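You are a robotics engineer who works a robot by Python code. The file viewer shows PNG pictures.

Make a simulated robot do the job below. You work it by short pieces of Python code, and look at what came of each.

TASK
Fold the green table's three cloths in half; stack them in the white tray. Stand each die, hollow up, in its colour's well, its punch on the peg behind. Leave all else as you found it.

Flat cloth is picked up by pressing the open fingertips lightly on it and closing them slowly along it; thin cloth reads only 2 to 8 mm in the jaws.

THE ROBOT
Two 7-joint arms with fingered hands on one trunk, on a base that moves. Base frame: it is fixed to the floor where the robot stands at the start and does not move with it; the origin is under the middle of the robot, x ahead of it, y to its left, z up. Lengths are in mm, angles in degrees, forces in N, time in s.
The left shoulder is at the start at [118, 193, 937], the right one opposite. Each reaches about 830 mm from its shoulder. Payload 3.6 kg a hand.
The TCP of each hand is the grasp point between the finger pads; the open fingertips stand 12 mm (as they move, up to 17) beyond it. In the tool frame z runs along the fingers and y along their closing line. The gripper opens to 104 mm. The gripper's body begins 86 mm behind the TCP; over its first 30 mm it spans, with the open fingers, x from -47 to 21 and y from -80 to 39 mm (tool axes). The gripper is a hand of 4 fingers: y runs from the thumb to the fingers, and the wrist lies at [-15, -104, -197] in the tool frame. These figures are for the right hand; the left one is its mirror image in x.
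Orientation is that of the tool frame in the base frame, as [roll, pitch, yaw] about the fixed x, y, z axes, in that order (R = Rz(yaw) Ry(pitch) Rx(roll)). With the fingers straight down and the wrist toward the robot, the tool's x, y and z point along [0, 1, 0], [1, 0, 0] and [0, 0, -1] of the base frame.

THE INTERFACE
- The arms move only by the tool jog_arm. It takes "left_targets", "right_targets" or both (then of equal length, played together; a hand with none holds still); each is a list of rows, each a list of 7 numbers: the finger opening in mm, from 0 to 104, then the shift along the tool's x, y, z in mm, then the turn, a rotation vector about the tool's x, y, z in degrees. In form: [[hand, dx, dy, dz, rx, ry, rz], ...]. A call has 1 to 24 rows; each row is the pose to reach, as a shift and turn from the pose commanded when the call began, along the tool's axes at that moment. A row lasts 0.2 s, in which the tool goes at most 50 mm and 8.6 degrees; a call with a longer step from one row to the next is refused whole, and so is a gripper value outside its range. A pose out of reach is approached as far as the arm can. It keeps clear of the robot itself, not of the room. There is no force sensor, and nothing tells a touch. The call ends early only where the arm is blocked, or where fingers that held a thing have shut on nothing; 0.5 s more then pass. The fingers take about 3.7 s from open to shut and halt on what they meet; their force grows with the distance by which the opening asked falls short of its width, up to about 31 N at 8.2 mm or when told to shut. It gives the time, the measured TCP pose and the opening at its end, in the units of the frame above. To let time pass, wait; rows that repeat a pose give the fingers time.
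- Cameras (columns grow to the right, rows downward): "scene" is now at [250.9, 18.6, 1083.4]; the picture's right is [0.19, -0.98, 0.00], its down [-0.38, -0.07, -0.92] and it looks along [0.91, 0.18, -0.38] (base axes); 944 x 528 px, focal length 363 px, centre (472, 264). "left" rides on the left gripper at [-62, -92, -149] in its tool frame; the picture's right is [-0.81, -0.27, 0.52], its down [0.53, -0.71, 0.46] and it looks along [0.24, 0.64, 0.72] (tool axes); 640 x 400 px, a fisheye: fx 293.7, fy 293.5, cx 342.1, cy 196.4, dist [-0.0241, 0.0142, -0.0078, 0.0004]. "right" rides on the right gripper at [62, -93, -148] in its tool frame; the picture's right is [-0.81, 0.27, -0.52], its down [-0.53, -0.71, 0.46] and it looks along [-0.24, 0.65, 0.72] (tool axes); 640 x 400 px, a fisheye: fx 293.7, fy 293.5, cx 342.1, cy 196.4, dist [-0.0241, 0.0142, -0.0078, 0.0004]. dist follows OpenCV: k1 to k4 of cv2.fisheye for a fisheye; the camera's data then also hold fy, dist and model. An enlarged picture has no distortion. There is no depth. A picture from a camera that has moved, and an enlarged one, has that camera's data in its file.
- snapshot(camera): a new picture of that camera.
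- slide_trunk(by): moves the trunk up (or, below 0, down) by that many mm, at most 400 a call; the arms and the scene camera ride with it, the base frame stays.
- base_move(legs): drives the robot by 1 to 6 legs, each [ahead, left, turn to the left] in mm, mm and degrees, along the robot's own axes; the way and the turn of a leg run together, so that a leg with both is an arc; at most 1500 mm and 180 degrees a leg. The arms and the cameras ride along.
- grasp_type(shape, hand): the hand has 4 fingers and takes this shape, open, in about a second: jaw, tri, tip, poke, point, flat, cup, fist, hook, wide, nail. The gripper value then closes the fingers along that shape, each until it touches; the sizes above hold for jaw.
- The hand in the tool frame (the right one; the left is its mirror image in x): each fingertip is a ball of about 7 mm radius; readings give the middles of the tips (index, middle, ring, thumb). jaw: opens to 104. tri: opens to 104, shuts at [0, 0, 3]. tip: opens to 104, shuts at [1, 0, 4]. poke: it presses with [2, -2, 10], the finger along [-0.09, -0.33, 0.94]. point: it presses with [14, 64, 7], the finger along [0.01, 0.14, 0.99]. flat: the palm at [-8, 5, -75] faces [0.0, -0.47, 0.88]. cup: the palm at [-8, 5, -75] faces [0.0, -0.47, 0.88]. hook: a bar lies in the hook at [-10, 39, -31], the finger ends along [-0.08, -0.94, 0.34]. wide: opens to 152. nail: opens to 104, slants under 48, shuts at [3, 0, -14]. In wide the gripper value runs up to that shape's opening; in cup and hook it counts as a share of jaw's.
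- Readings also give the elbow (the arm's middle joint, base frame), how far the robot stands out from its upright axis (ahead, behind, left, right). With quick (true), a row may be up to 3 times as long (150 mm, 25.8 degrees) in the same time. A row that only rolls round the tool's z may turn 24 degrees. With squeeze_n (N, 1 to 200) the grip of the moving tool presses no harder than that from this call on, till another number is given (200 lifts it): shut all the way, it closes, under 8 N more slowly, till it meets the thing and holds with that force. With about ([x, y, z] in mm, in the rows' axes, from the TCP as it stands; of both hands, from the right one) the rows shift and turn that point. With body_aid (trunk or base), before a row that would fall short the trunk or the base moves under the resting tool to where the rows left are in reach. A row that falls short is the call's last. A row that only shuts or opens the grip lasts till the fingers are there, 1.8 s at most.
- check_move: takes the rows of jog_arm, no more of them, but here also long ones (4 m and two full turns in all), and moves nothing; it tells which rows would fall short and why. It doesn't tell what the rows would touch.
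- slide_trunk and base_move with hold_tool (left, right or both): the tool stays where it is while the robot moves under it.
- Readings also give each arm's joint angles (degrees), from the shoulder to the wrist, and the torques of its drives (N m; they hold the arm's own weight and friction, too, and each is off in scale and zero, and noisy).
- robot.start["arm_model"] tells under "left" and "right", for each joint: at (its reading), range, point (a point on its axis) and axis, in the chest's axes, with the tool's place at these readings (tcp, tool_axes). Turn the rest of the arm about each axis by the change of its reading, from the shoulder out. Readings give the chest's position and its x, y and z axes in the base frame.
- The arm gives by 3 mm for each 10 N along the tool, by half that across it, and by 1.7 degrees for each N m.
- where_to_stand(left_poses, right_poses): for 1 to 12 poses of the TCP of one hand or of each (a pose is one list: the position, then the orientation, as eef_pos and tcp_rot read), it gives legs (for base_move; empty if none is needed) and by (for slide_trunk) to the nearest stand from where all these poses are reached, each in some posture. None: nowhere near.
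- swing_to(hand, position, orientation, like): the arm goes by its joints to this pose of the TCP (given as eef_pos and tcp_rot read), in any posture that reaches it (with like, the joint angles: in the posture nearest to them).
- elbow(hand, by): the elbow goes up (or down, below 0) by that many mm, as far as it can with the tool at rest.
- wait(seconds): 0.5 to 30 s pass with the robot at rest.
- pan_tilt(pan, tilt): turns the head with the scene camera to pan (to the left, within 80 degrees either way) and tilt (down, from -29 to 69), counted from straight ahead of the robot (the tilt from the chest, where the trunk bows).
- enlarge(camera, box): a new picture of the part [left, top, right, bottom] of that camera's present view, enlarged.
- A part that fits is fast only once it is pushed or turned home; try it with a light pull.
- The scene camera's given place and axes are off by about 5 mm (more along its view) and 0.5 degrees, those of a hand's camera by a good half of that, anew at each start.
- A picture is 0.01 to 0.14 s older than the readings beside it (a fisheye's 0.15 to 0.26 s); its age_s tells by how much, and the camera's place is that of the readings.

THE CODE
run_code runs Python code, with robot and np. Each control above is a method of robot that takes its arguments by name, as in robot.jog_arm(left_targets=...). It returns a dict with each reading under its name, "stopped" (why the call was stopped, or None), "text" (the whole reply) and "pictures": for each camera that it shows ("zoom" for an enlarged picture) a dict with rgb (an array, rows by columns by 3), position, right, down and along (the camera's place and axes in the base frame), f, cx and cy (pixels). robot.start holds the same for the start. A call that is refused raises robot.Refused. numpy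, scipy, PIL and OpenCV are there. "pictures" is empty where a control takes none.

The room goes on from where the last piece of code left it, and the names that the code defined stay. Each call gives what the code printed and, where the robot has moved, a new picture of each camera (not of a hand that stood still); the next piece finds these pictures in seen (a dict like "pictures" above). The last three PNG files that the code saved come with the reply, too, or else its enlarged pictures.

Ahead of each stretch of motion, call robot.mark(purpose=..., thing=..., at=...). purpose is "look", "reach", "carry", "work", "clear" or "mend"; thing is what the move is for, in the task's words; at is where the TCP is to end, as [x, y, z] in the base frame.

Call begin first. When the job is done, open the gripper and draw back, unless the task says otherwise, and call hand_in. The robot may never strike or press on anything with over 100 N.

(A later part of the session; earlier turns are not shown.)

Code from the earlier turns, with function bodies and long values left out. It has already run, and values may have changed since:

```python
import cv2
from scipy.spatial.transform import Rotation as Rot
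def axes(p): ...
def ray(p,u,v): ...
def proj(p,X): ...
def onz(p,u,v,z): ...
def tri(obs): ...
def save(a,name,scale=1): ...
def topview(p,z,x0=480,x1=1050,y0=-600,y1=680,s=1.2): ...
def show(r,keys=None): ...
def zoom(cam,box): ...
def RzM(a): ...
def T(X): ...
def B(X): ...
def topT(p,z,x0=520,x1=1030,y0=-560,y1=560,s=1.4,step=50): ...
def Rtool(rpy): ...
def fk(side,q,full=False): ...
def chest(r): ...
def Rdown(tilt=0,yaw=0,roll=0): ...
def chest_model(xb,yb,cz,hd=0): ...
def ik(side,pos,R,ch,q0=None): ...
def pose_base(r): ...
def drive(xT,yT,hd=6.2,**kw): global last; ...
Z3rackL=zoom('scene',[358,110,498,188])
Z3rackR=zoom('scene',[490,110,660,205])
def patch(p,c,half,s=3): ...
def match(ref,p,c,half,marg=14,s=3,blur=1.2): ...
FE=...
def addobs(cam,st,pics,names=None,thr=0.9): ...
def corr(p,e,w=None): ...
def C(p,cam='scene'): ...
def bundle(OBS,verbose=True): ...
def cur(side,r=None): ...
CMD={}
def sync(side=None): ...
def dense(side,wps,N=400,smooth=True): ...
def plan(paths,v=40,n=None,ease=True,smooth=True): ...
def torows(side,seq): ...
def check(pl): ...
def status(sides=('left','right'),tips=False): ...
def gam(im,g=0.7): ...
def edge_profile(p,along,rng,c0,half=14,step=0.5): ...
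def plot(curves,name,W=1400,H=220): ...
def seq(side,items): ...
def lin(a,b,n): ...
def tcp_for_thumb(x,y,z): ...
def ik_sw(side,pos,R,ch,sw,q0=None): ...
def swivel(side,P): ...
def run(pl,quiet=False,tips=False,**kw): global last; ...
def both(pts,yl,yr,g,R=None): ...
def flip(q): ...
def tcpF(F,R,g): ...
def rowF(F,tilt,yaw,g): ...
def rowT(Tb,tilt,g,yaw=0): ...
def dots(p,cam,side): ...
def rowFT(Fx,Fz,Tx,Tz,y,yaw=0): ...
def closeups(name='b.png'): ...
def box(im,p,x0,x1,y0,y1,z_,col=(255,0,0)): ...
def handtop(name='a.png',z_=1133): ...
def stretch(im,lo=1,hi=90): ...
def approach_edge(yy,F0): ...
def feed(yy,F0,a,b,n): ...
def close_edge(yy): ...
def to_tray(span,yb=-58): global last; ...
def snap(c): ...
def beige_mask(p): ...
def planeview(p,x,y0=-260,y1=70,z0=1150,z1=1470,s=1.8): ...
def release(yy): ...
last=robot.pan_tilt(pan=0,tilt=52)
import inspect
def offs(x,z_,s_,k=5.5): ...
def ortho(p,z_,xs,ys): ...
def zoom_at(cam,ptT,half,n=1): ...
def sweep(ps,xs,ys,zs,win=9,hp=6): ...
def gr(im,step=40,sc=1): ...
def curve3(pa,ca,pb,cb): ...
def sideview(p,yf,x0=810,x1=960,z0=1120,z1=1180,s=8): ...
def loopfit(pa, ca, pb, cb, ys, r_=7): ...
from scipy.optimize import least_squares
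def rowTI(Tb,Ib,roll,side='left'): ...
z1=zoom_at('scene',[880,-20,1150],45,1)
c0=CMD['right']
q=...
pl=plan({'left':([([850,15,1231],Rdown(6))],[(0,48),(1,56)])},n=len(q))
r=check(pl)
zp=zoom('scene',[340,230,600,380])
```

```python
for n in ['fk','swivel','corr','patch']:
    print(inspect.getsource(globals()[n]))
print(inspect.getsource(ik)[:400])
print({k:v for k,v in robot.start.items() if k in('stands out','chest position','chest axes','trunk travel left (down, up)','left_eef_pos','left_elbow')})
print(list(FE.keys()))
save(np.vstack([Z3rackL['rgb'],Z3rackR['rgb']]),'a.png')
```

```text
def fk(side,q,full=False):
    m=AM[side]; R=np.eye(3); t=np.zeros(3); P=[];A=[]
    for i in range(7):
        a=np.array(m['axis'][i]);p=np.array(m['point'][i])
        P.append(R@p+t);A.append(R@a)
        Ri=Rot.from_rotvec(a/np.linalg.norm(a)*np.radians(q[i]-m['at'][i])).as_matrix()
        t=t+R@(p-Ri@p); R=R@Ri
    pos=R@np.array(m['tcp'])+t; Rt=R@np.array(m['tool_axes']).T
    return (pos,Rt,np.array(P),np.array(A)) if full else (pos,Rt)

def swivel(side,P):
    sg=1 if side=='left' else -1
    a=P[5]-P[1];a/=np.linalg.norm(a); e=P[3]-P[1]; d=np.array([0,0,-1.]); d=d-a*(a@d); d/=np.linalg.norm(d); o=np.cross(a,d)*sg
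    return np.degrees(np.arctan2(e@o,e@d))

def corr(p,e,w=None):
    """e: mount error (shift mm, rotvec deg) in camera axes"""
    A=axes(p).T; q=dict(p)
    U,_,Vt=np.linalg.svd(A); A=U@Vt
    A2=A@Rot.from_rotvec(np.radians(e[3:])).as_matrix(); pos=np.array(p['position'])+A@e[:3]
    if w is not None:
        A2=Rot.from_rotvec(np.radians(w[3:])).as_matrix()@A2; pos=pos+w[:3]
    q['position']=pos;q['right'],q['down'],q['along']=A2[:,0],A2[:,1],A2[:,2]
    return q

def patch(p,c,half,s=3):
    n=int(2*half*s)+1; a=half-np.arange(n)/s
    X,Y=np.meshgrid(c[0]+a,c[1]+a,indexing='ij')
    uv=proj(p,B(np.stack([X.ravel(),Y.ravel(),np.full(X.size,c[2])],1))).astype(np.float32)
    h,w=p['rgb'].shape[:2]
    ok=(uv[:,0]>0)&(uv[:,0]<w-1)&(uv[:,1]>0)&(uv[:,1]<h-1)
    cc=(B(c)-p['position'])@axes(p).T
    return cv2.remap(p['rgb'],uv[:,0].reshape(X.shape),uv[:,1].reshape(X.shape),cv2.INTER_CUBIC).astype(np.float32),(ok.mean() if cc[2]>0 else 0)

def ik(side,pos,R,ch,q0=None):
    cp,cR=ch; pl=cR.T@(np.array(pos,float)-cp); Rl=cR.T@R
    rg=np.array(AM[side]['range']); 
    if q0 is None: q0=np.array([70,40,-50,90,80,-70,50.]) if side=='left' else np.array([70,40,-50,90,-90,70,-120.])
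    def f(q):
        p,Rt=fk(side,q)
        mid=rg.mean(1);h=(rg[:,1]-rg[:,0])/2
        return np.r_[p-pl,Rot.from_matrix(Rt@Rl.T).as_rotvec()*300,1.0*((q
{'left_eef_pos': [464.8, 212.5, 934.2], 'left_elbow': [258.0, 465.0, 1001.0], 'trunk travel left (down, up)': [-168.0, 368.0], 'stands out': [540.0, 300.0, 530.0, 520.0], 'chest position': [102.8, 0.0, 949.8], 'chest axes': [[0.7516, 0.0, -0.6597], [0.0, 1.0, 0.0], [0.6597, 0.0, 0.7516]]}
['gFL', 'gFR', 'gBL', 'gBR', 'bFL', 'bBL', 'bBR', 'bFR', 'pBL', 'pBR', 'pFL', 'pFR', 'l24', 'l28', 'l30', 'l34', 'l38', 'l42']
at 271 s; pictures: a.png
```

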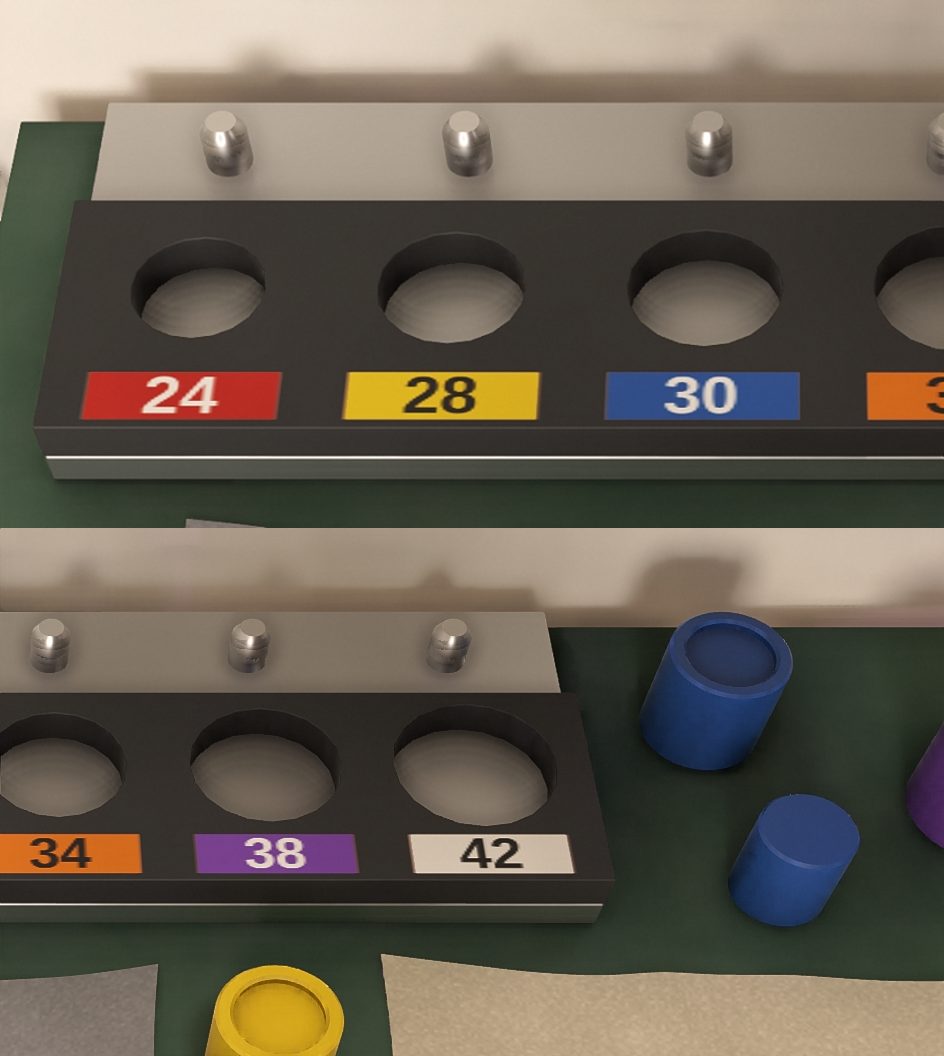

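```python
def wristT(pos,R,side): return np.array(pos)+R@np.array([-15 if side=='right' else 15,-104,-197])
def shoulder(side,ch): return ch[0]+ch[1]@np.array([20,192.6 if side=='left' else -192.6,0])
p,Rt,P,A=fk('left',np.array([120,0,-70,5,60,-80,15.]),True); print('max reach',np.linalg.norm(P[5]-P[1]),np.linalg.norm(P[3]-P[1]),np.linalg.norm(P[5]-P[3]))
for q4 in (20,30,40,50,60): 
    p,Rt,P,A=fk('left',np.array([120,0,-70,q4,60,-80,15.]),True); print(q4,np.linalg.norm(P[5]-P[1]).round())
for cz in (950,1000,1050,1100,1150):
    ch=chest_model(250,100,cz); print(cz,shoulder('left',ch).round(),shoulder('right',ch).round())
    for nm,side,pos,R in [('peg42 lat','right',[959,86,830],Rdown(0,90,0)),('peg34 lat','right',[959,230,830],Rdown(0,90,0)),('peg24 lat','left',[959,446,830],Rdown(0,-90,0)),('peg24','left',[959,446,830],Rdown(5,15,0)),('peg34','right',[959,230,830],Rdown(5,25,0)),('wdie','right',[879,-388,830],Rdown(0,-20,0)),('ypunch','left',[892,-192,825],Rdown(0,-45,0)),('rdie','left',[799,-166,830],Rdown(0,-45,0)),('wpunch','right',[636,172,825],Rdown(0,45,0)),('opunch','right',[629,-164,825],Rdown(0,0,0))]:
        print('   ',nm,round(np.linalg.norm(wristT(pos,R,side)-shoulder(side,ch))),end='')
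    print()
```

```text
max reach 601.9863437678116 313.38011046722903 289.46294547572376
20 601.0
30 595.0
40 584.0
50 569.0
60 549.0
950 [366. 293. 937.] [366. -93. 937.]
    peg42 lat 619    peg34 lat 652    peg24 lat 666    peg24 498    peg34 559    wdie 501    ypunch 618    rdie 534    wpunch 287    opunch 200
1000 [355. 293. 988.] [355. -93. 988.]
    peg42 lat 625    peg34 lat 658    peg24 lat 671    peg24 503    peg34 564    wdie 504    ypunch 621    rdie 536    wpunch 285    opunch 194
1050 [ 344.  293. 1039.] [ 344.  -93. 1039.]
    peg42 lat 635    peg34 lat 667    peg24 lat 681    peg24 514    peg34 574    wdie 512    ypunch 629    rdie 542    wpunch 292    opunch 201
1100 [ 332.  293. 1090.] [ 332.  -93. 1090.]
    peg42 lat 649    peg34 lat 681    peg24 lat 694    peg24 529    peg34 588    wdie 525    ypunch 642    rdie 554    wpunch 308    opunch 222
1150 [ 321.  293. 1141.] [ 321.  -93. 1141.]
    peg42 lat 667    peg34 lat 698    peg24 lat 711    peg24 549    peg34 606    wdie 543    ypunch 658    rdie 570    wpunch 332    opunch 251
at 271 s; pictures: none, as the robot has not moved
```

```python
def handside(side,cam,xt,name='a.png',s=5,y0=-90,y1=80,z0=-130,z1=20):
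    p0,R=cur(side)
    ys=y0+np.arange(int((y1-y0)*s))/s; zs=z0+np.arange(int((z1-z0)*s))/s
    Z,Y=np.meshgrid(zs,ys,indexing='ij'); X=p0+np.stack([np.full(Z.size,xt),Y.ravel(),Z.ravel()],1)@R.T
    out=np.zeros(Z.shape+(3,),np.uint8)
    pics=[C(snap(cam),cam)]+[zoom_at(cam,p0+R@np.array([xt,yy_,zz]),60) for yy_,zz in((0,-10),(30,-30),(-35,-20))]
    for p in pics:
        uv=proj(p,B(X)).astype(np.float32); h,w=p['rgb'].shape[:2]
        ok=((uv[:,0]>1)&(uv[:,0]<w-2)&(uv[:,1]>1)&(uv[:,1]<h-2)).reshape(Z.shape)
        im=cv2.remap(gam(p['rgb'],0.6),uv[:,0].reshape(Z.shape),uv[:,1].reshape(Z.shape),cv2.INTER_LINEAR); out[ok]=im[ok]
    for v in range(z0,z1,10):
        cv2.putText(out,str(v),(2,int((v-z0)*s)+4),0,0.4,(255,255,0),1)
        for y in range(y0,y1,10): cv2.circle(out,(int((y-y0)*s),int((v-z0)*s)),1,(0,255,255),-1)
    for y in range(y0,y1,10): cv2.putText(out,str(y),(int((y-y0)*s)-12,14),0,0.4,(255,255,0),1)
    for t in last[side+'_fingertips']: cv2.circle(out,(int((t[1]-y0)*s),int((t[2]-z0)*s)),7*s,(255,0,0),1)
    return out
save(handside('right','left',6),'a.png')
```

```text
at 271 s; pictures: a.png
```

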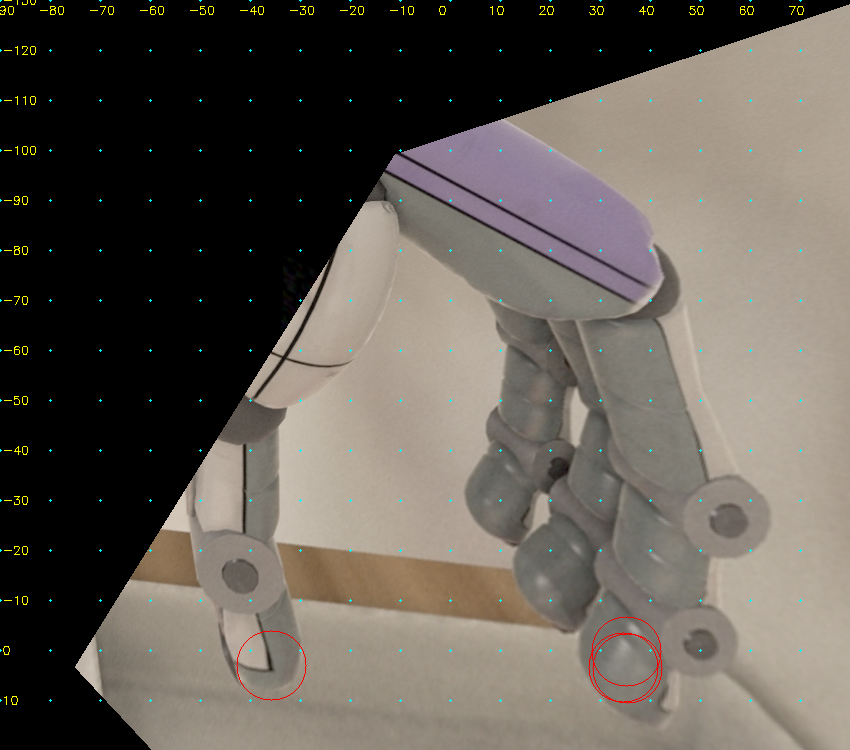

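```python
p0,R=cur('right')
ea=zoom_at('left',p0+R@np.array([0,35,-20]),48); eb=zoom_at('right',p0+R@np.array([0,35,-20]),55)
save(np.hstack([gr(gam(ea['rgb'],0.55)),gr(gam(eb['rgb'],0.55))]),'a.png')
```

```text
at 271 s; pictures: a.png
```

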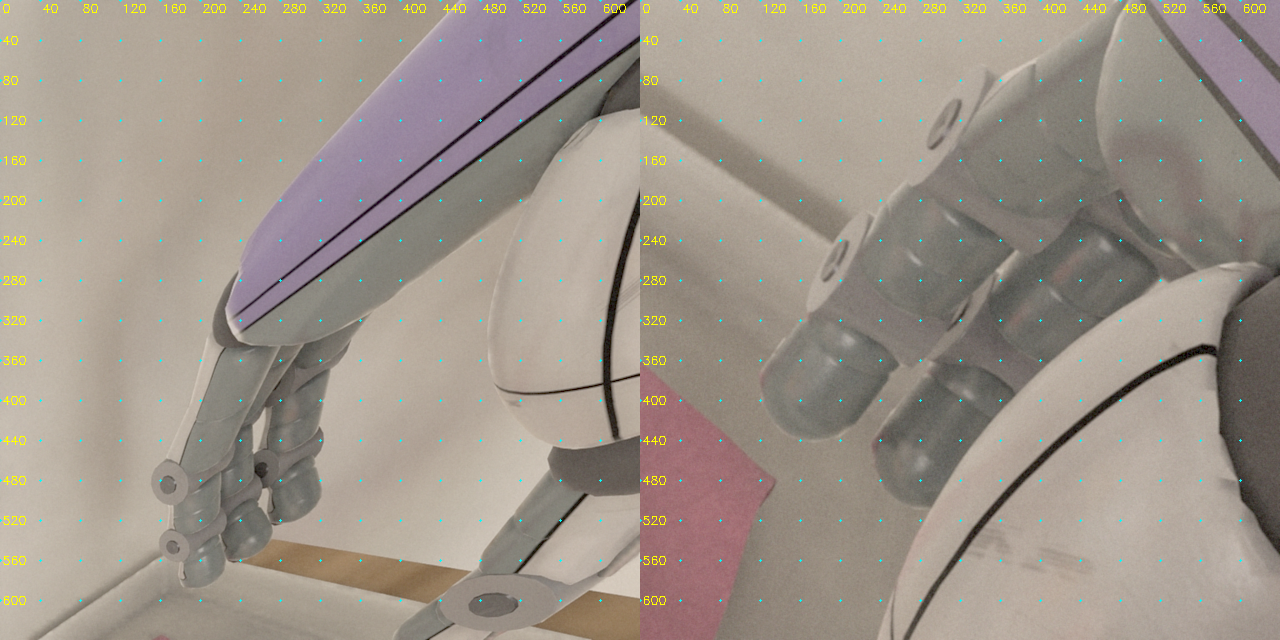

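```python
for nm,a_,b_ in(('PIP',(168,484),(305,124)),('DIP',(174,546),(194,261)),('tip',(203,567),(181,378))):
    X,e=tri([(ea,*a_),(eb,*b_)]); print(nm,(R.T@(T(X)-p0)).round(1),e.round(1))
print(last['right_fingertips'])
```

```text
PIP [ 15.3  45.2 -34.6] [0.1 0.1]
DIP [ 13.5  41.4 -10.1] [0.1 0.1]
tip [ 4.9 35.8  3.8] [0.5 0.5]
[[6.1, 35.4, 3.6], [-11.1, 34.7, 3.5], [-27.8, 35.3, 0.2], [0.9, -35.7, 3.1]]
at 271 s; pictures: none, as the robot has not moved
```

```python
ch=chest_model(270,-110,1000)
KP=[('rdie',[799,-166,830],-25),('well24',[898,446,840],25),('rpunch',[733,-479,824],-60),('peg24',[959,446,833],60),('ydie',[776,166,830],10),('well28',[898,374,840],20),('ypunch',[892,-192,824],-20),('peg28',[959,374,833],60),('bdie',[935,-2,830],0),('bpunch',[857,-17,824],20),('odie',[900,-267,830],-30),('opunch',[629,-164,824],-40),('ppunch',[697,-161,824],-20),('wpunch',[636,172,824],-45),('wpunch60',[636,172,824],60),('peg34',[959,230,833],60),('peg42',[959,86,833],60),('well42',[898,86,840],0),('wdie',[879,-388,830],-50)]
for nm,pos,yw in KP:
    s_=nm
    for sw in (50,80):
        q,e,el=ik_sw('left',pos,Rdown(2,yw,0),ch,sw,np.array([100,25,-70,80,55,-85,45+yw*0.8]))
        s_+=f'\n     sw{sw} q{q.round()} e{e:.1f} el{el.round()}'
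    print(s_)
```

```text
rdie
     sw50 q[ 100.   12.  -53.  113.   38. -102.   45.] e0.0 el[657. 127. 858.]
     sw80 q[123.  23. -78. 113.  55. -84.  63.] e0.0 el[673. 177. 967.]
well24
     sw50 q[ 96.  59. -24.  67.  48. -78.  14.] e0.0 el[532. 345. 921.]
     sw80 q[125.  70. -76.  67.  70. -64.  24.] e0.0 el[509. 366. 987.]
rpunch
     sw50 q[111. -33. -62.  56.  43. -74.  19.] e0.0 el[ 615. -110.  929.]
     sw80 q[126. -29. -81.  56.  66. -62.  28.] e0.0 el[634. -93. 983.]
peg24
     sw50 q[117.  42. -43.  39.  24. -79.  46.] e0.0 el[620. 276. 961.]
     sw80 q[128.  46. -80.  39.  51. -73.  55.] e0.0 el[611. 289. 995.]
ydie
     sw50 q[  72.   52.  -13.  131.   46. -107.   46.] e0.0 el[509. 326. 842.]
     sw80 q[107.  75. -59. 131.  58. -84.  63.] e0.0 el[480. 377. 964.]
well28
     sw50 q[ 90.  58. -21.  81.  47. -84.  20.] e0.0 el[531. 341. 902.]
     sw80 q[122.  71. -73.  81.  66. -67.  32.] e0.0 el[504. 368. 982.]
ypunch
     sw50 q[105.   5. -54.  88.  35. -91.  40.] e0.0 el[671.  86. 884.]
     sw80 q[124.  13. -79.  88.  54. -76.  55.] e0.0 el[685. 125. 971.]
peg28
     sw50 q[110.  41. -40.  57.  22. -92.  55.] e0.0 el[617. 274. 933.]
     sw80 q[126.  48. -78.  57.  47. -83.  68.] e0.0 el[604. 297. 988.]
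bdie
     sw50 q[102.  24. -45.  93.  35. -95.  42.] e0.0 el[648. 193. 880.]
     sw80 q[123.  35. -77.  93.  54. -79.  58.] e0.0 el[647. 237. 973.]
bpunch
     sw50 q[  98.   22.  -47.  110.   25. -118.   66.] e0.0 el[644. 177. 858.]
     sw80 q[ 122.   33.  -77.  110.   49. -102.   88.] e0.0 el[652. 227. 965.]
odie
     sw50 q[110.  -5. -55.  72.  38. -83.  30.] e0.0 el[674.  29. 909.]
     sw80 q[125.   1. -79.  72.  59. -70.  43.] e0.0 el[688.  60. 980.]
opunch
     sw50 q[  95.   12.  -57.  144.   45. -116.   57.] e0.0 el[644. 121. 831.]
     sw80 q[121.  23. -77. 144.  56. -93.  76.] e0.0 el[673. 176. 959.]
ppunch
     sw50 q[  96.   10.  -57.  133.   35. -120.   63.] e0.0 el[649. 112. 838.]
     sw80 q[ 121.   20.  -78.  133.   53. -100.   84.] e0.0 el[677. 164. 960.]
wpunch
     sw50 q[ 26.  57.  40. 139.  93. -92. -10.] e0.0 el[365. 355. 833.]
     sw80 q[ 149.  108. -100.  139.  102.  -63.  -14.] e0.0 el[315. 389. 959.]
wpunch60
     sw50 q[  76.   46.  -22.  154.   43. -156.  104.] e0.0 el[535. 300. 828.]
     sw80 q[ 111.   68.  -63.  154.   69. -131.  132.] e0.0 el[515. 362. 960.]
peg34
     sw50 q[ 107.   32.  -42.   72.   18. -107.   69.] e0.0 el[641. 230. 911.]
     sw80 q[125.  40. -78.  72.  45. -98.  85.] e0.0 el[631. 263. 982.]
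peg42
     sw50 q[ 110.   16.  -48.   71.   15. -116.   80.] e0.0 el[672. 149. 913.]
     sw80 q[ 126.   24.  -78.   71.   45. -107.   97.] e0.0 el[672. 182. 982.]
well42
     sw50 q[ 96.  38. -36. 104.  42. -97.  37.] e0.0 el[606. 260. 873.]
     sw80 q[122.  51. -74. 104.  59. -78.  53.] e0.0 el[593. 308. 975.]
wdie
     sw50 q[118. -25. -55.  41.  48. -68.   7.] e0.0 el[647. -70. 957.]
     sw80 q[128. -21. -79.  41.  74. -59.  13.] e0.0 el[656. -56. 993.]
at 271 s; pictures: none, as the robot has not moved
```

```python
ANG=np.linspace(0,2*np.pi,120,endpoint=False)
def cylpts(x,y,r_,z0,z1,c=1.2,ax=None):
    u=np.stack([np.cos(ANG),np.sin(ANG),0*ANG],1)
    P=np.vstack([u*rr+[0,0,zz-z0] for rr,zz in((r_-c,z0),(r_,z0+c),(r_,z1-c),(r_-c,z1))])
    if ax is not None: P=P@Rot.from_rotvec(np.radians([ax[0],ax[1],0])).as_matrix().T
    return P+[x,y,z0]
def hull_samples(uv,n=90):
    H=cv2.convexHull(uv.astype(np.float32))[:,0,:].astype(float); H=np.vstack([H,H[:1]])
    d=np.r_[0,np.cumsum(np.linalg.norm(np.diff(H,axis=0),axis=1))]; t=np.linspace(0,d[-1],n,endpoint=False)+1e-3
    i=np.clip(np.searchsorted(d,t)-1,0,len(H)-2); tg=H[i+1]-H[i]; tg/=np.linalg.norm(tg,axis=1)[:,None]
    Q=H[i]+tg*(t-d[i])[:,None]; N=np.stack([tg[:,1],-tg[:,0]],1)
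    N*=np.sign(((Q-H.mean(0))*N).sum(1))[:,None]
    return Q,N
def feat(p):
    if 'ft' not in p:
        im=cv2.GaussianBlur(p['rgb'].astype(np.float32),(0,0),1.0); l=np.log(im+8); m=l.mean(2,keepdims=True)
        p['ft']=np.concatenate([(l-m)*2.0,m],2).astype(np.float32)
    return p['ft']
def edges(p,Q,N,k,tw=2):
    F_=feat(p); s=np.arange(-k,k+.01,0.5); Tg=np.stack([-N[:,1],N[:,0]],1); pr=0
    for w in np.linspace(-tw,tw,5):
        X=(Q+Tg*w)[:,None,:]+N[:,None,:]*s[None,:,None]
        pr=pr+cv2.remap(F_,X[...,0].astype(np.float32),X[...,1].astype(np.float32),cv2.INTER_LINEAR,borderMode=cv2.BORDER_REPLICATE)/5
    g=np.linalg.norm(np.gradient(pr,axis=1),axis=2); j=np.clip(g[:,1:-1].argmax(1)+1,1,len(s)-2); i=np.arange(len(Q))
    den=g[i,j-1]-2*g[i,j]+g[i,j+1]; dj=np.clip(0.5*(g[i,j-1]-g[i,j+1])/np.where(den<0,den,-1e9),-1,1)
    h,w=F_.shape[:2]; ok=(Q[:,0]>k)&(Q[:,0]<w-k)&(Q[:,1]>k)&(Q[:,1]<h-k)
    return Q+N*(s[j]+0.5*dj)[:,None],g[i,j]*ok
def pxmm(p,X): return p['f']/np.linalg.norm(B(X)-np.array(p['position']))
def fitcyl(ps,v0,free=(0,1,2,4),ks=(5,3,1.5,1),masks=None,c=1.2):
    v=np.array(v0,float); free=list(free)
    for k in ks:
        D=[]
        for ip,p in enumerate(ps):
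            sc=pxmm(p,[v[0],v[1],v[3]]); Q,N=hull_samples(proj(p,B(cylpts(*v[:5],c=c,ax=v[5:] if len(v)>5 else None))))
            E_,g=edges(p,Q,N,max(2,k*sc)); ok=g>0.25*np.median(g[g>0]) if (g>0).any() else g>0
            if masks is not None: ok&=masks[ip](Q,N)
            D.append((p,E_[ok],N[ok],sc))
        def f(x):
            w=v.copy(); w[free]=x; P=B(cylpts(*w[:5],c=c,ax=w[5:] if len(w)>5 else None))
            return np.concatenate([((E_*N).sum(1)-(proj(p,P)@N.T).max(0))/sc for p,E_,N,sc in D])
        s=least_squares(f,v[free],loss='cauchy',f_scale=max(0.15,k*0.15),diff_step=None,x_scale=1.0); v[free]=s.x
    return v,np.median(np.abs(s.fun)),D
def drawcyl(p,v,D=None,col=(0,255,255),im=None):
    im=np.ascontiguousarray(gam(p['rgb'],0.6)) if im is None else im
    H=cv2.convexHull(proj(p,B(cylpts(*v[:5],ax=v[5:] if len(v)>5 else None))).astype(np.float32))
    cv2.polylines(im,[np.round(H*16).astype(np.int32)],True,col,1,cv2.LINE_AA,4)
    if D is not None:
        for e in D[1]: cv2.circle(im,tuple(np.round(e).astype(int).tolist()),1,(255,0,255),-1)
    return im
def crop(im,p,X,half_mm=45,size=300):
    u,v=proj(p,B(np.array([X],float)))[0]; h=half_mm*pxmm(p,X); s=size/(2*h)
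    return cv2.warpAffine(im,np.array([[s,0,size/2-s*u],[0,s,size/2-s*v]]),(size,size),flags=cv2.INTER_LINEAR)
LAB={'red':24,'yellow':28,'blue':30,'orange':34,'purple':38,'white':42}
PART={('die','yellow'):(776,166),('die','red'):(799,-166),('die','blue'):(935,-2),('die','purple'):(897,-94),('die','orange'):(900,-267),('die','white'):(879,-388),
('punch','white'):(636,172),('punch','blue'):(857,-17),('punch','yellow'):(892,-192),('punch','purple'):(697,-161),('punch','orange'):(629,-164),('punch','red'):(733,-479)}
ZT=800.3
V1={};FIT={};ims=[]
Sp=C(snap('scene'))
for k,(x,y) in PART.items():
    u,v=proj(Sp,B(np.array([[x,y,815]])))[0]
    if v>505: continue
    V1[k]=zoom_at('scene',[x,y,815],40,1)
    r0=LAB[k[1]]/2+(5.5 if k[0]=='die' else 0)
    v,e,D=fitcyl([V1[k]],[x,y,r0,ZT,ZT+(35 if k[0]=='die' else 28)],ks=(8,5,3,1.5,1)); FIT[k]=v
    print(k,v.round(1),'dia',round(2*v[2],1),'h',round(v[4]-v[3],1),round(e,2)); ims.append(crop(drawcyl(V1[k],v,D[0]),V1[k],[v[0],v[1],817]))
while len(ims)%4: ims.append(ims[0]*0)
save(np.vstack([np.hstack(ims[i:i+4]) for i in range(0,len(ims),4)]),'a.png')
```

```text
('die', 'blue') [931.3  -3.7  20.9 800.3 835.9] dia 41.9 h 35.6 0.09
('die', 'purple') [893.2 -95.3  25.  800.3 836. ] dia 50.0 h 35.7 0.03
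('die', 'orange') [ 898.3 -268.5   23.2  800.3  829.5] dia 46.4 h 29.2 0.07
('die', 'white') [ 881.  -387.2   27.1  800.3  835.9] dia 54.1 h 35.6 0.03
('punch', 'blue') [855.8 -18.   16.5 800.3 830.9] dia 33.0 h 30.6 0.06
('punch', 'yellow') [ 888.6 -192.    15.7  800.3  830.7] dia 31.4 h 30.4 0.05
at 271 s; pictures: a.png
```

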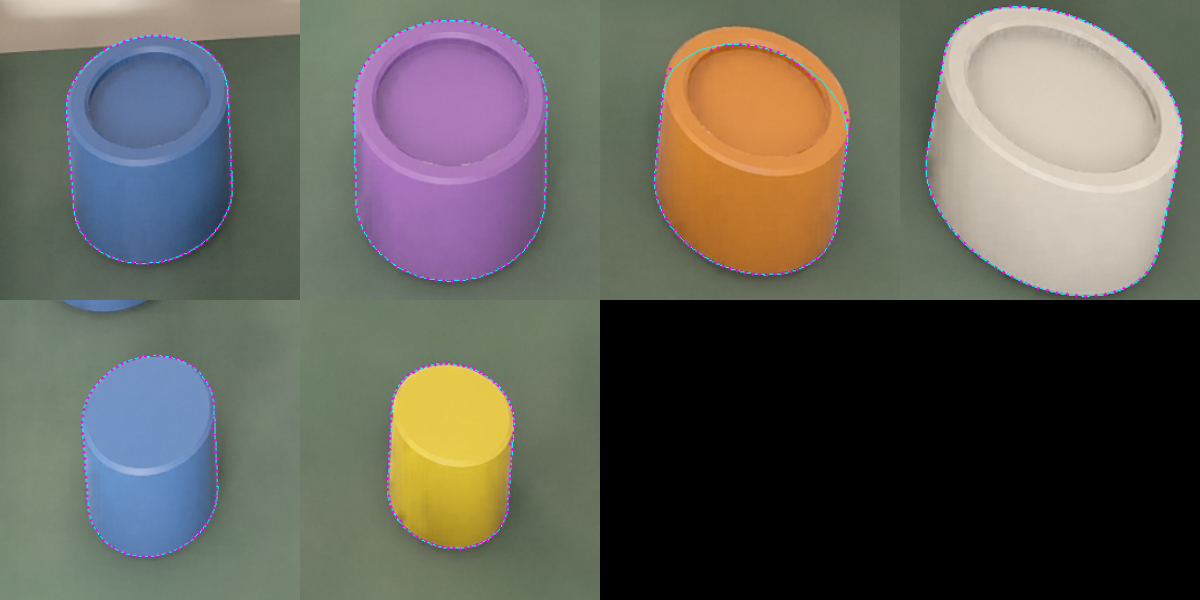

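```python
robot.mark(purpose='look',thing='dies, punches and rack',at=B([850,15,1231]).tolist())
last=robot.pan_tilt(pan=8,tilt=44)
V2={};FIT2={};ims=[]
Sp=C(snap('scene'))
for k,(x,y) in PART.items():
    if k in FIT: x,y=FIT[k][:2]
    V2[k]=zoom_at('scene',[x,y,815],42,1)
    r0=LAB[k[1]]/2+(6 if k[0]=='die' else 1.5)
    v,e,D=fitcyl([V2[k]],[x,y,r0,ZT,ZT+(35.6 if k[0]=='die' else 30.5)],ks=(6,4),free=(0,1))
    v,e,D=fitcyl([V2[k]],v,ks=(2,1.5,1)); FIT2[k]=v
    print(k,v.round(1),'dia',round(2*v[2],1),'h',round(v[4]-v[3],1),round(e,2)); ims.append(crop(drawcyl(V2[k],v,D[0]),V2[k],[v[0],v[1],817]))
save(np.vstack([np.hstack(ims[i:i+4]) for i in range(0,len(ims),4)]),'a.png')
RK2=[zoom_at('scene',[915,y,820],45,2) for y in (410,266,122)]
save(np.vstack([gam(p['rgb'],0.6) for p in RK2]),'b.png')
```

```text
('die', 'yellow') [774.4 164.8  20.3 800.3 836.1] dia 40.5 h 35.8 0.04
('die', 'red') [ 797.6 -166.2   18.   800.3  835.8] dia 36.1 h 35.5 0.06
('die', 'blue') [931.4  -3.7  21.  800.3 835.9] dia 41.9 h 35.6 0.06
('die', 'purple') [893.1 -95.4  25.  800.3 836.2] dia 50.0 h 35.9 0.04
('die', 'orange') [ 898.1 -268.8   23.2  800.3  836.1] dia 46.4 h 35.8 0.05
('die', 'white') [ 880.7 -387.6   27.1  800.3  835.9] dia 54.2 h 35.6 0.03
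('punch', 'white') [635.1 171.6  22.6 800.3 830.6] dia 45.1 h 30.3 0.02
('punch', 'blue') [855.5 -18.   16.5 800.3 831.3] dia 33.0 h 31.0 0.06
('punch', 'yellow') [ 888.4 -192.2   15.7  800.3  831. ] dia 31.4 h 30.7 0.04
('punch', 'purple') [ 695.6 -160.9   20.5  800.3  830.5] dia 41.0 h 30.2 0.02
('punch', 'orange') [ 628.9 -163.7   18.7  800.3  830.4] dia 37.3 h 30.1 0.03
('punch', 'red') [ 733.5 -478.9   13.6  800.3  830.2] dia 27.2 h 29.9 0.07
at 272 s; pictures: scene, a.png, b.png
```

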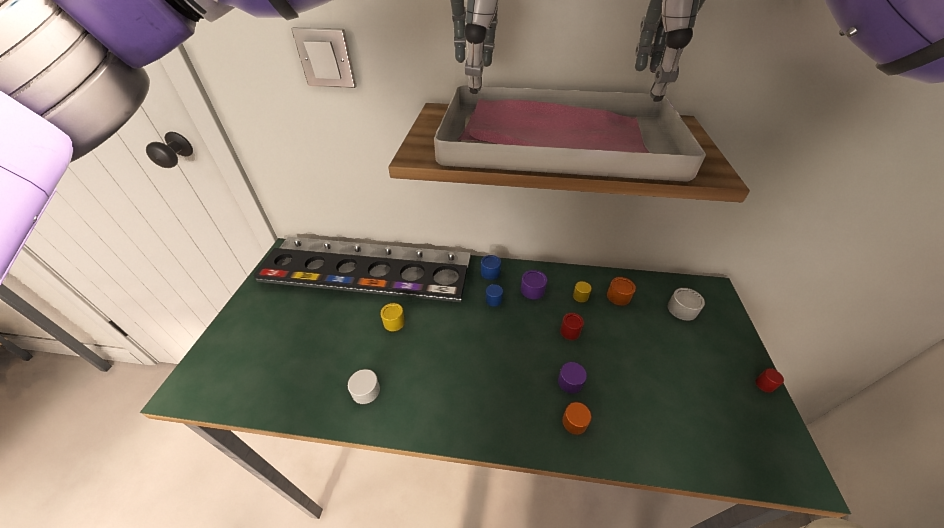

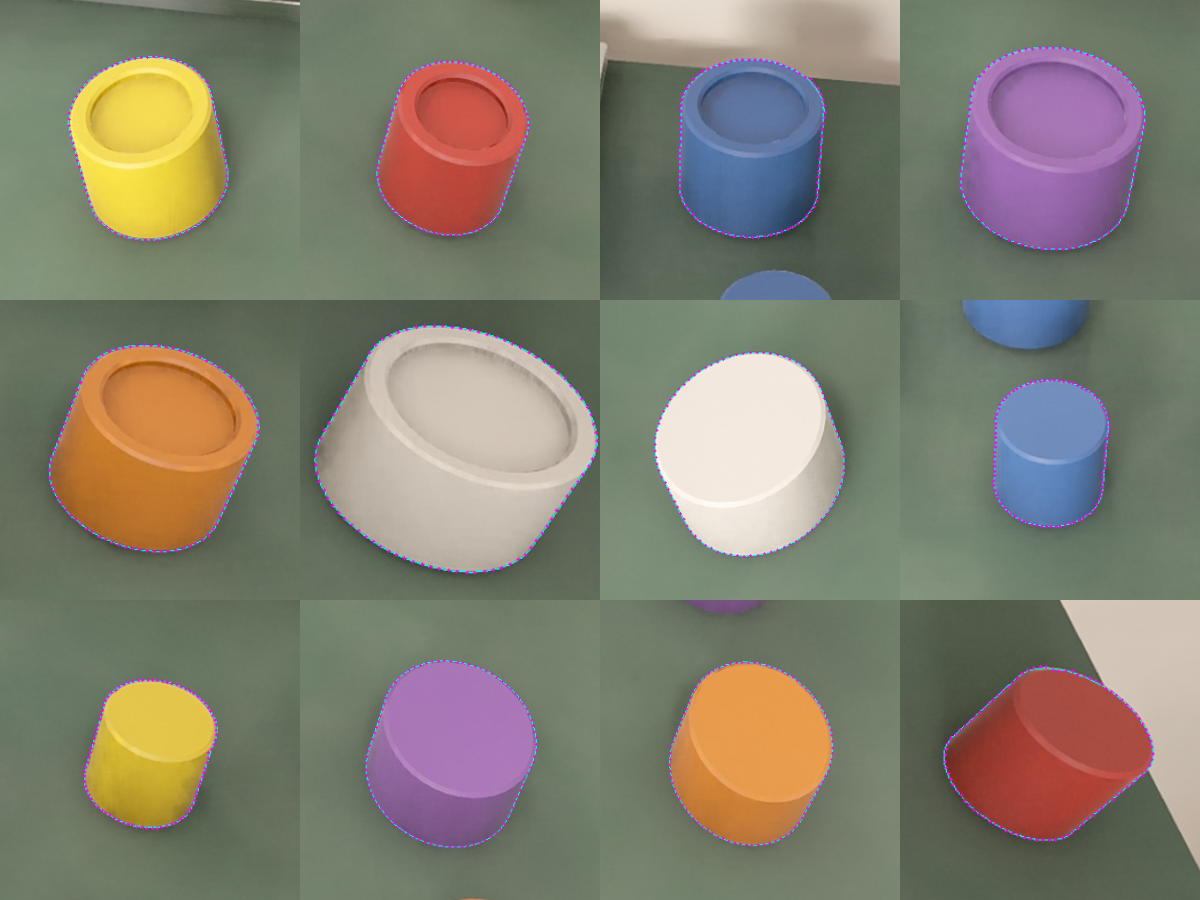

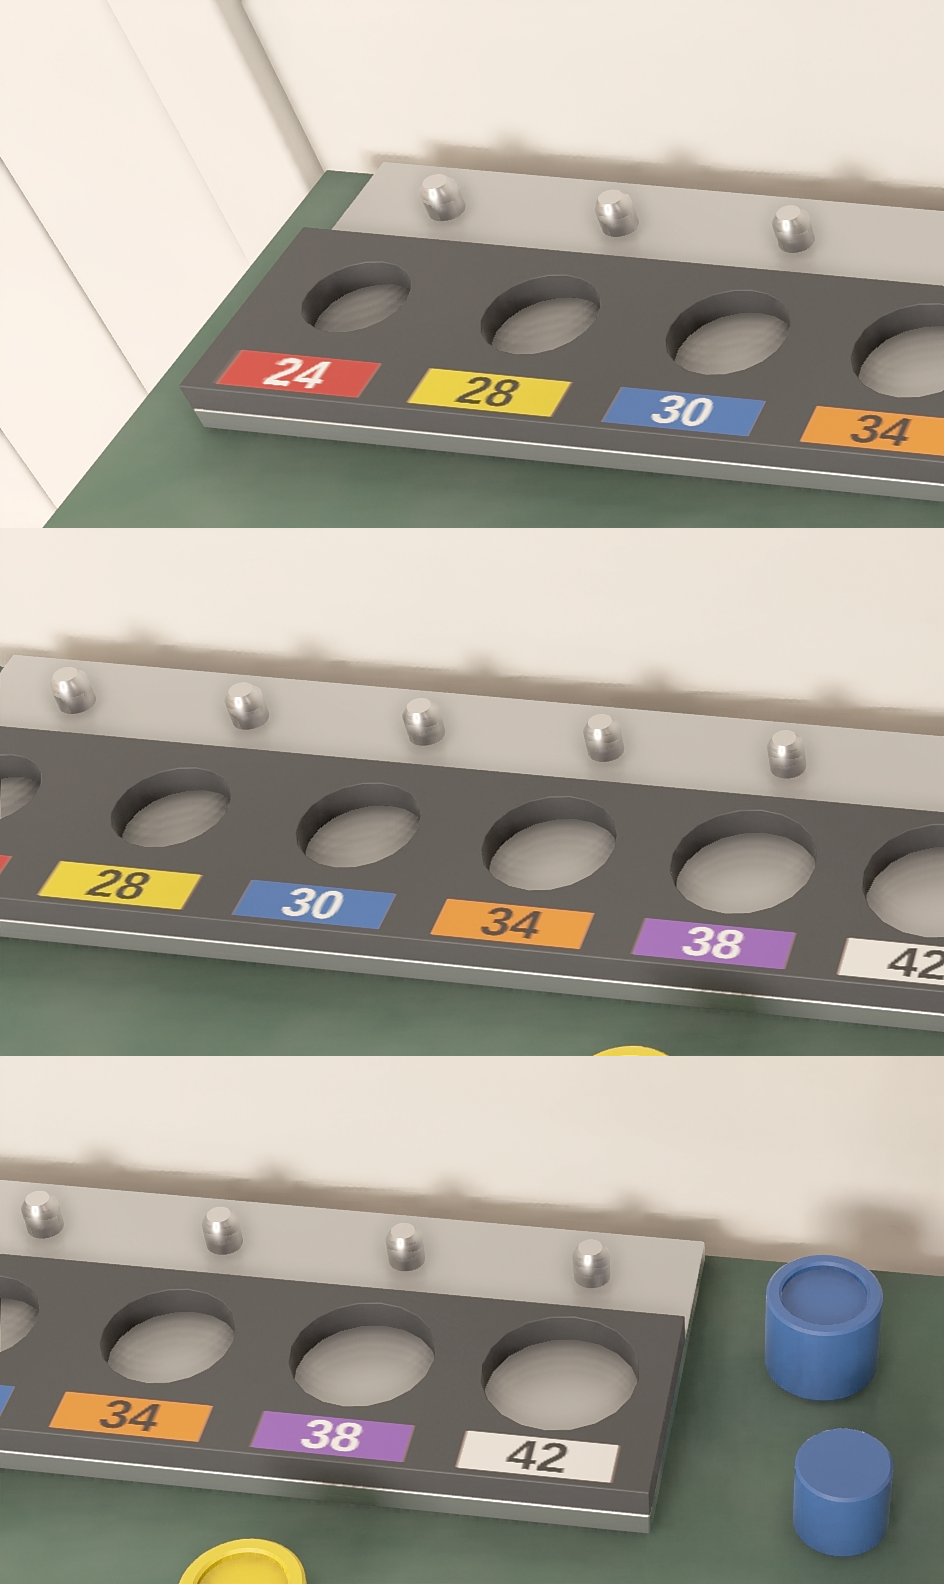

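```python
def circ(x,y,r_,z_,ang=ANG): return np.stack([x+r_*np.cos(ang),y+r_*np.sin(ang),np.full(len(ang),z_)],1)
def circ_samples(p,x,y,r_,z_,ang):
    Q=proj(p,B(circ(x,y,r_,z_,ang))); Q2=proj(p,B(circ(x,y,r_,z_,ang+0.01))); tg=Q2-Q; tg/=np.linalg.norm(tg,axis=1)[:,None]
    N=np.stack([tg[:,1],-tg[:,0]],1); N*=np.sign(((Q-proj(p,B(np.array([[x,y,z_]]))))*N).sum(1))[:,None]
    return Q,N
def fitwell(ps,v0,free=(0,1,2,4),ks=(3,2,1.2,0.8),mask=None,far=True):
    v=np.array(v0,float); free=list(free)   # x,y,r,ztop,zfloor
    for k in ks:
        D=[]
        for p in ps:
            cp=T(p['position']); az=np.arctan2(cp[1]-v[1],cp[0]-v[0]); sc=pxmm(p,[v[0],v[1],v[3]])
            arcs=[(3,az+np.radians(np.linspace(-70,70,36)))]
            if far: arcs+=[(4,az+np.pi+np.radians(np.linspace(-55,55,24))),(3,az+np.pi+np.radians(np.linspace(-95,95,36)))]
            for iz,ang in arcs:
                Q,N=circ_samples(p,v[0],v[1],v[2],v[iz],ang); E_,g=edges(p,Q,N,max(2,k*sc)); ok=g>0
                if mask is not None: ok&=mask(Q)
                D.append((p,E_[ok],N[ok],sc,iz))
        def f(x):
            w=v.copy(); w[free]=x
            return np.concatenate([((E_*N).sum(1)-(proj(p,B(circ(w[0],w[1],w[2],w[iz])))@N.T).max(0))/sc for p,E_,N,sc,iz in D if len(E_)])
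        s=least_squares(f,v[free],loss='cauchy',f_scale=max(0.15,k*0.15)); v[free]=s.x
    return v,np.median(np.abs(s.fun)),D
def drawcirc(im,p,x,y,r_,z_,col=(0,255,255)):
    cv2.polylines(im,[np.round(proj(p,B(circ(x,y,r_,z_)))*16).astype(np.int32)],True,col,1,cv2.LINE_AA,4); return im
COL=['red','yellow','blue','orange','purple','white']; WY={c:446.4-72.08*i for i,c in enumerate(COL)}
O3=[C(Z3rackL),C(Z3rackR)]
ims=[]
for i,c in enumerate(COL):
    for nm,ps,fr in(('now',[RK2[i//2]],(0,1,2,4)),('old',[O3[i//3]],(0,1,2,4)),('both',[RK2[i//2],O3[i//3]],(0,1,2,3,4))):
        v,e,D=fitwell(ps,[897,WY[c],LAB[c]/2+7.5,821.6,809.6],free=fr)
        print(c,nm,v.round(1),'dia-die',round(2*v[2]-LAB[c]-12,1),round(e,2))
        if nm=='now':
            im=np.ascontiguousarray(gam(ps[0]['rgb'],0.6)); drawcirc(im,ps[0],*v[:4]); drawcirc(im,ps[0],*v[:3],v[4],(255,0,255)); ims.append(crop(im,ps[0],[v[0]+20,v[1],817],60,400))
save(np.vstack([np.hstack(ims[:3]),np.hstack(ims[3:])]),'a.png')
print(T(O3[0]['position']))
```

```text
red now [891.8 445.8  18.8 821.6 810.3] dia-die 1.7 0.08
red old [891.9 446.1  18.9 821.6 810.3] dia-die 1.8 0.07
red both [892.5 446.4  18.9 820.9 809.6] dia-die 1.8 0.08
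yellow now [892.  373.8  20.9 821.6 810.3] dia-die 1.7 0.08
yellow old [892.1 374.2  20.9 821.6 810.4] dia-die 1.8 0.07
yellow both [892.8 374.3  20.9 820.9 809.6] dia-die 1.8 0.08
blue now [892.2 301.8  21.8 821.6 810.4] dia-die 1.7 0.08
blue old [892.4 302.2  21.9 821.6 810.4] dia-die 1.8 0.06
blue both [893.1 302.3  21.9 820.8 809.6] dia-die 1.8 0.08
orange now [892.5 229.9  23.8 821.6 810.4] dia-die 1.7 0.07
orange old [892.6 230.3  23.8 821.6 810.5] dia-die 1.7 0.06
orange both [893.3 230.2  23.9 820.8 809.7] dia-die 1.7 0.08
purple now [892.7 157.9  25.8 821.6 810.5] dia-die 1.6 0.07
purple old [892.9 158.4  25.8 821.6 810.4] dia-die 1.7 0.06
purple both [893.6 158.2  25.9 820.8 809.6] dia-die 1.8 0.08
white now [892.9  86.   27.8 821.6 810.5] dia-die 1.6 0.08
white old [893.1  86.5  27.9 821.6 810.4] dia-die 1.7 0.08
white both [893.8  86.2  27.9 820.8 809.6] dia-die 1.7 0.1
[ 380.74  278.14 1336.96]
at 272 s; pictures: a.png
```

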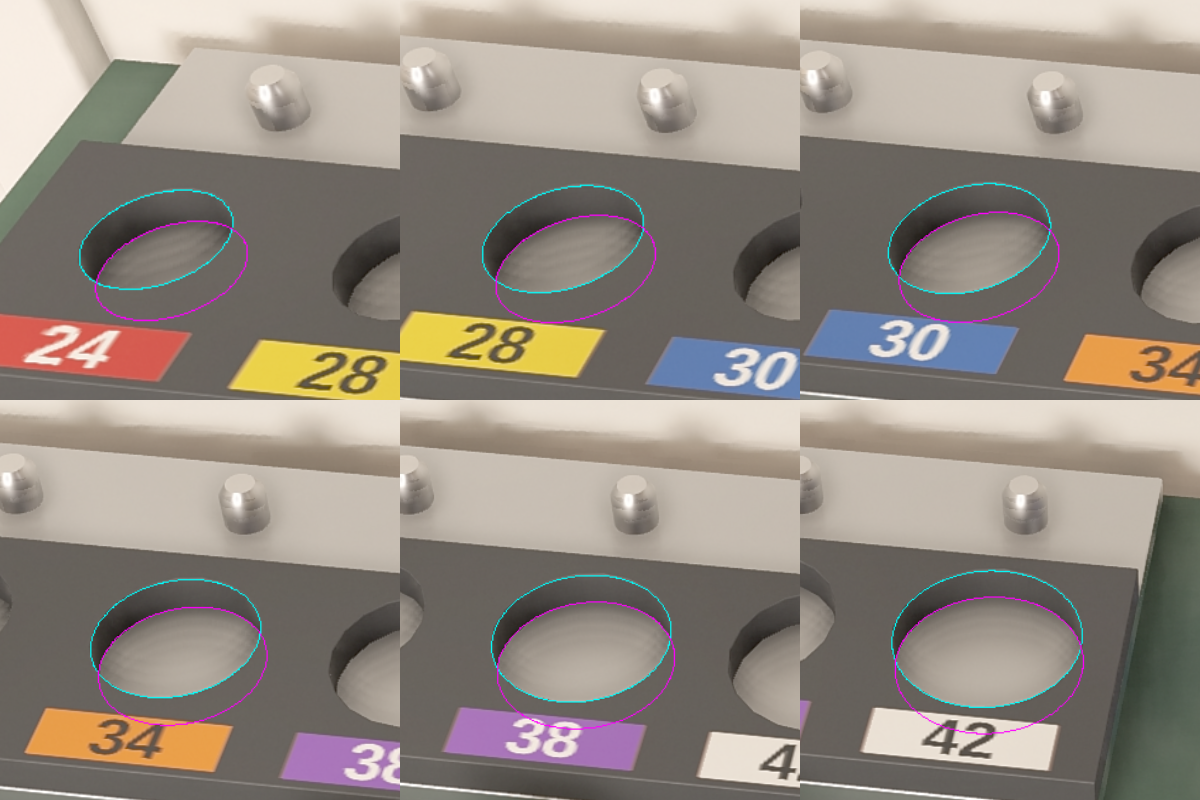

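```python
def fitcircle(ps,v0,free,arc=(0,360),ks=(1.5,1,0.6),mask=None,n=40):
    v=np.array(v0,float); free=list(free)
    for k in ks:
        D=[]
        for p in ps:
            cp=T(p['position']); az=np.arctan2(cp[1]-v[1],cp[0]-v[0]); sc=pxmm(p,[v[0],v[1],v[3]])
            Q,N=circ_samples(p,*v,az+np.radians(np.linspace(*arc,n))); E_,g=edges(p,Q,N,max(2,k*sc),tw=1); ok=g>0
            if mask is not None: ok&=mask(Q)
            D.append((p,E_[ok],N[ok],sc))
        def f(x):
            w=v.copy(); w[free]=x
            return np.concatenate([((E_*N).sum(1)-(proj(p,B(circ(*w)))@N.T).max(0))/sc for p,E_,N,sc in D])
        s=least_squares(f,v[free],loss='cauchy',f_scale=0.15); v[free]=s.x
    return v,np.median(np.abs(s.fun))
ims=[]
for i,c in enumerate(COL):
    y=446.1-72*i; ps=[RK2[i//2],O3[i//3]]
    vb,e=fitcircle(ps,[957+0.23*i,y+0.2,6.5,810],(0,1,2),arc=(-85,85),ks=(2.5,1.5,1,0.6)); 
    vt,e2=fitcircle(ps,[vb[0],vb[1],4,824.5],(2,3),ks=(2,1.5,1,0.6))
    print(c,vb.round(1),round(e,2),vt.round(1),round(e2,2))
    for p in ps:
        im=np.ascontiguousarray(gam(p['rgb'],0.8)); cr=crop(im,p,[vb[0],vb[1],817],16,256)
        u,v=proj(p,B(np.array([[vb[0],vb[1],817]])))[0]; s=256/(32*pxmm(p,[vb[0],vb[1],817]))
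        for w in (vb,vt):
            for q_ in (proj(p,B(circ(*w)))[::5]-[u,v])*s+128: cv2.circle(cr,tuple(np.round(q_).astype(int).tolist()),1,(0,255,255),-1)
        ims.append(cr)
save(np.vstack([np.hstack(ims[0::2]),np.hstack(ims[1::2])]),'a.png')
```

```text
red [955.1 446.2   7.  810. ] 0.08 [955.1 446.2   4.5 824.4] 0.09
yellow [955.4 374.2   7.1 810. ] 0.1 [955.4 374.2   4.5 824.4] 0.13
blue [955.6 302.3   7.  810. ] 0.09 [955.6 302.3   4.5 824.3] 0.11
orange [955.8 230.3   7.  810. ] 0.1 [955.8 230.3   4.5 824.4] 0.09
purple [956.3 158.5   7.2 810. ] 0.1 [956.3 158.5   4.5 824.2] 0.09
white [956.4  86.5   7.1 810. ] 0.13 [956.4  86.5   4.5 824.3] 0.11
at 272 s; pictures: a.png
```

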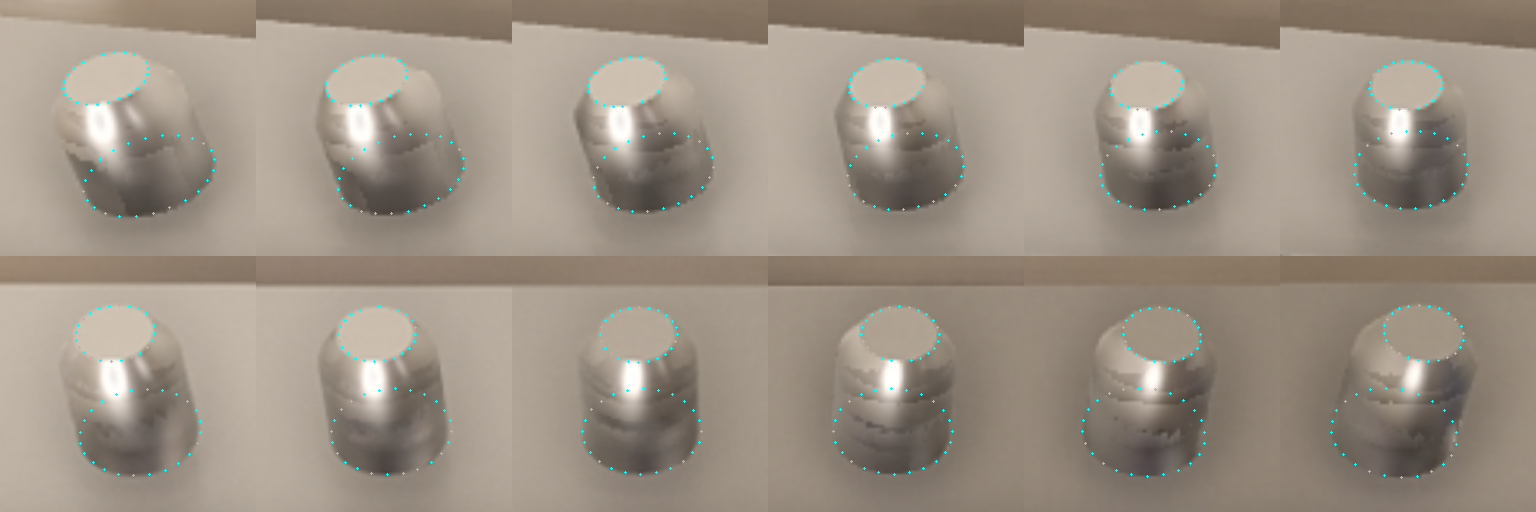

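```python
WELL={c:np.array([892.1+0.24*i,446.2-72*i]) for i,c in enumerate(COL)}
PEG={c:np.array([955.1+0.26*i,446.25-71.95*i]) for i,c in enumerate(COL)}
POS={k:v[:2].copy() for k,v in FIT2.items()}
robot.mark(purpose='reach',thing='red die',at=B([739,-33,870]).tolist())
pl=plan({'left':([([755,17,1226],Rdown(6,-8)),([700,20,1090],Rdown(4,-25))],58),'right':([([735,-300,1226],Rdown(10,-5)),([570,-540,1120],Rdown(10,-20))],[(0,56),(1,76)])},v=45)
r=check(pl); print(len(pl['left']))
if 'every row' in r['text'] and run(pl):
    last=robot.slide_trunk(by=-220); print(last['stopped'],last['chest position'],last['stands out'])
    sync(); status()
    for s_ in ('left','right'): print(np.degrees(Rot.from_matrix(CMD[s_][1]@Rdown(0,0).T).as_rotvec()))
Sp=snap('scene'); save(Sp['rgb'],'a.png')
```

```text
check: every row is in reach
left fingertips at the last pose, as now bent (base frame): [[725.0, 78.0, 1088.0], [730.0, 94.0, 1088.0], [736.0, 110.0, 1092.0], [660.0, 107.0, 1084.0]]
right fingertips at the last pose, as now bent (base frame): [[661.0, -478.0, 1122.0], [657.0, -495.0, 1122.0], [653.0, -511.0, 1126.0], [592.0, -467.0, 1110.0]]
14
left pos [ 699.9   19.6 1089.8] err [-0.1 -0.4 -0.2] rot err [-0.1 -0.2  0. ] g 56.7 q [104.7, 49.2, -75.7, 126.0, 60.1, -74.6, 53.6] tq [13.23, -0.78, 6.61, 1.21, -0.61, 0.29, 0.07] elbow [ 507.  352. 1227.]
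right pos [ 570.3 -541.  1119. ] err [ 0.3 -1.  -1. ] rot err [0.  0.1 0.3] g 75.8 q [88.2, 121.8, -65.8, 129.4, 73.2, -47.1, 41.1] tq [0.75, 4.62, 7.64, -1.91, -0.25, 0.52, 0.13] elbow [ 148. -526. 1308.]
None [313.6, -22.3, 1033.3] [540.0, 290.0, 460.0, 540.0]
left pos [700.   20.4 871. ] err [0. 0. 0.] rot err [0. 0. 0.] g 56.7 q [95.1, 41.4, -45.2, 135.9, 53.5, -97.2, 48.2] tq [11.94, 0.18, 4.93, 1.66, -0.62, 0.53, 0.02] elbow [550. 325. 909.]
right pos [ 571.2 -540.1  900.4] err [0. 0. 0.] rot err [0. 0. 0.] g 75.8 q [78.0, 141.8, -61.1, 134.2, 78.4, -19.0, 44.9] tq [-0.13, 7.97, 5.69, -3.41, -0.15, 0.43, 0.16] elbow [ 181. -460. 1203.]
[ -0.96  -3.92 -24.79]
[ -1.73  -9.9  -19.75]
at 278 s; pictures: scene, right, left, a.png
```

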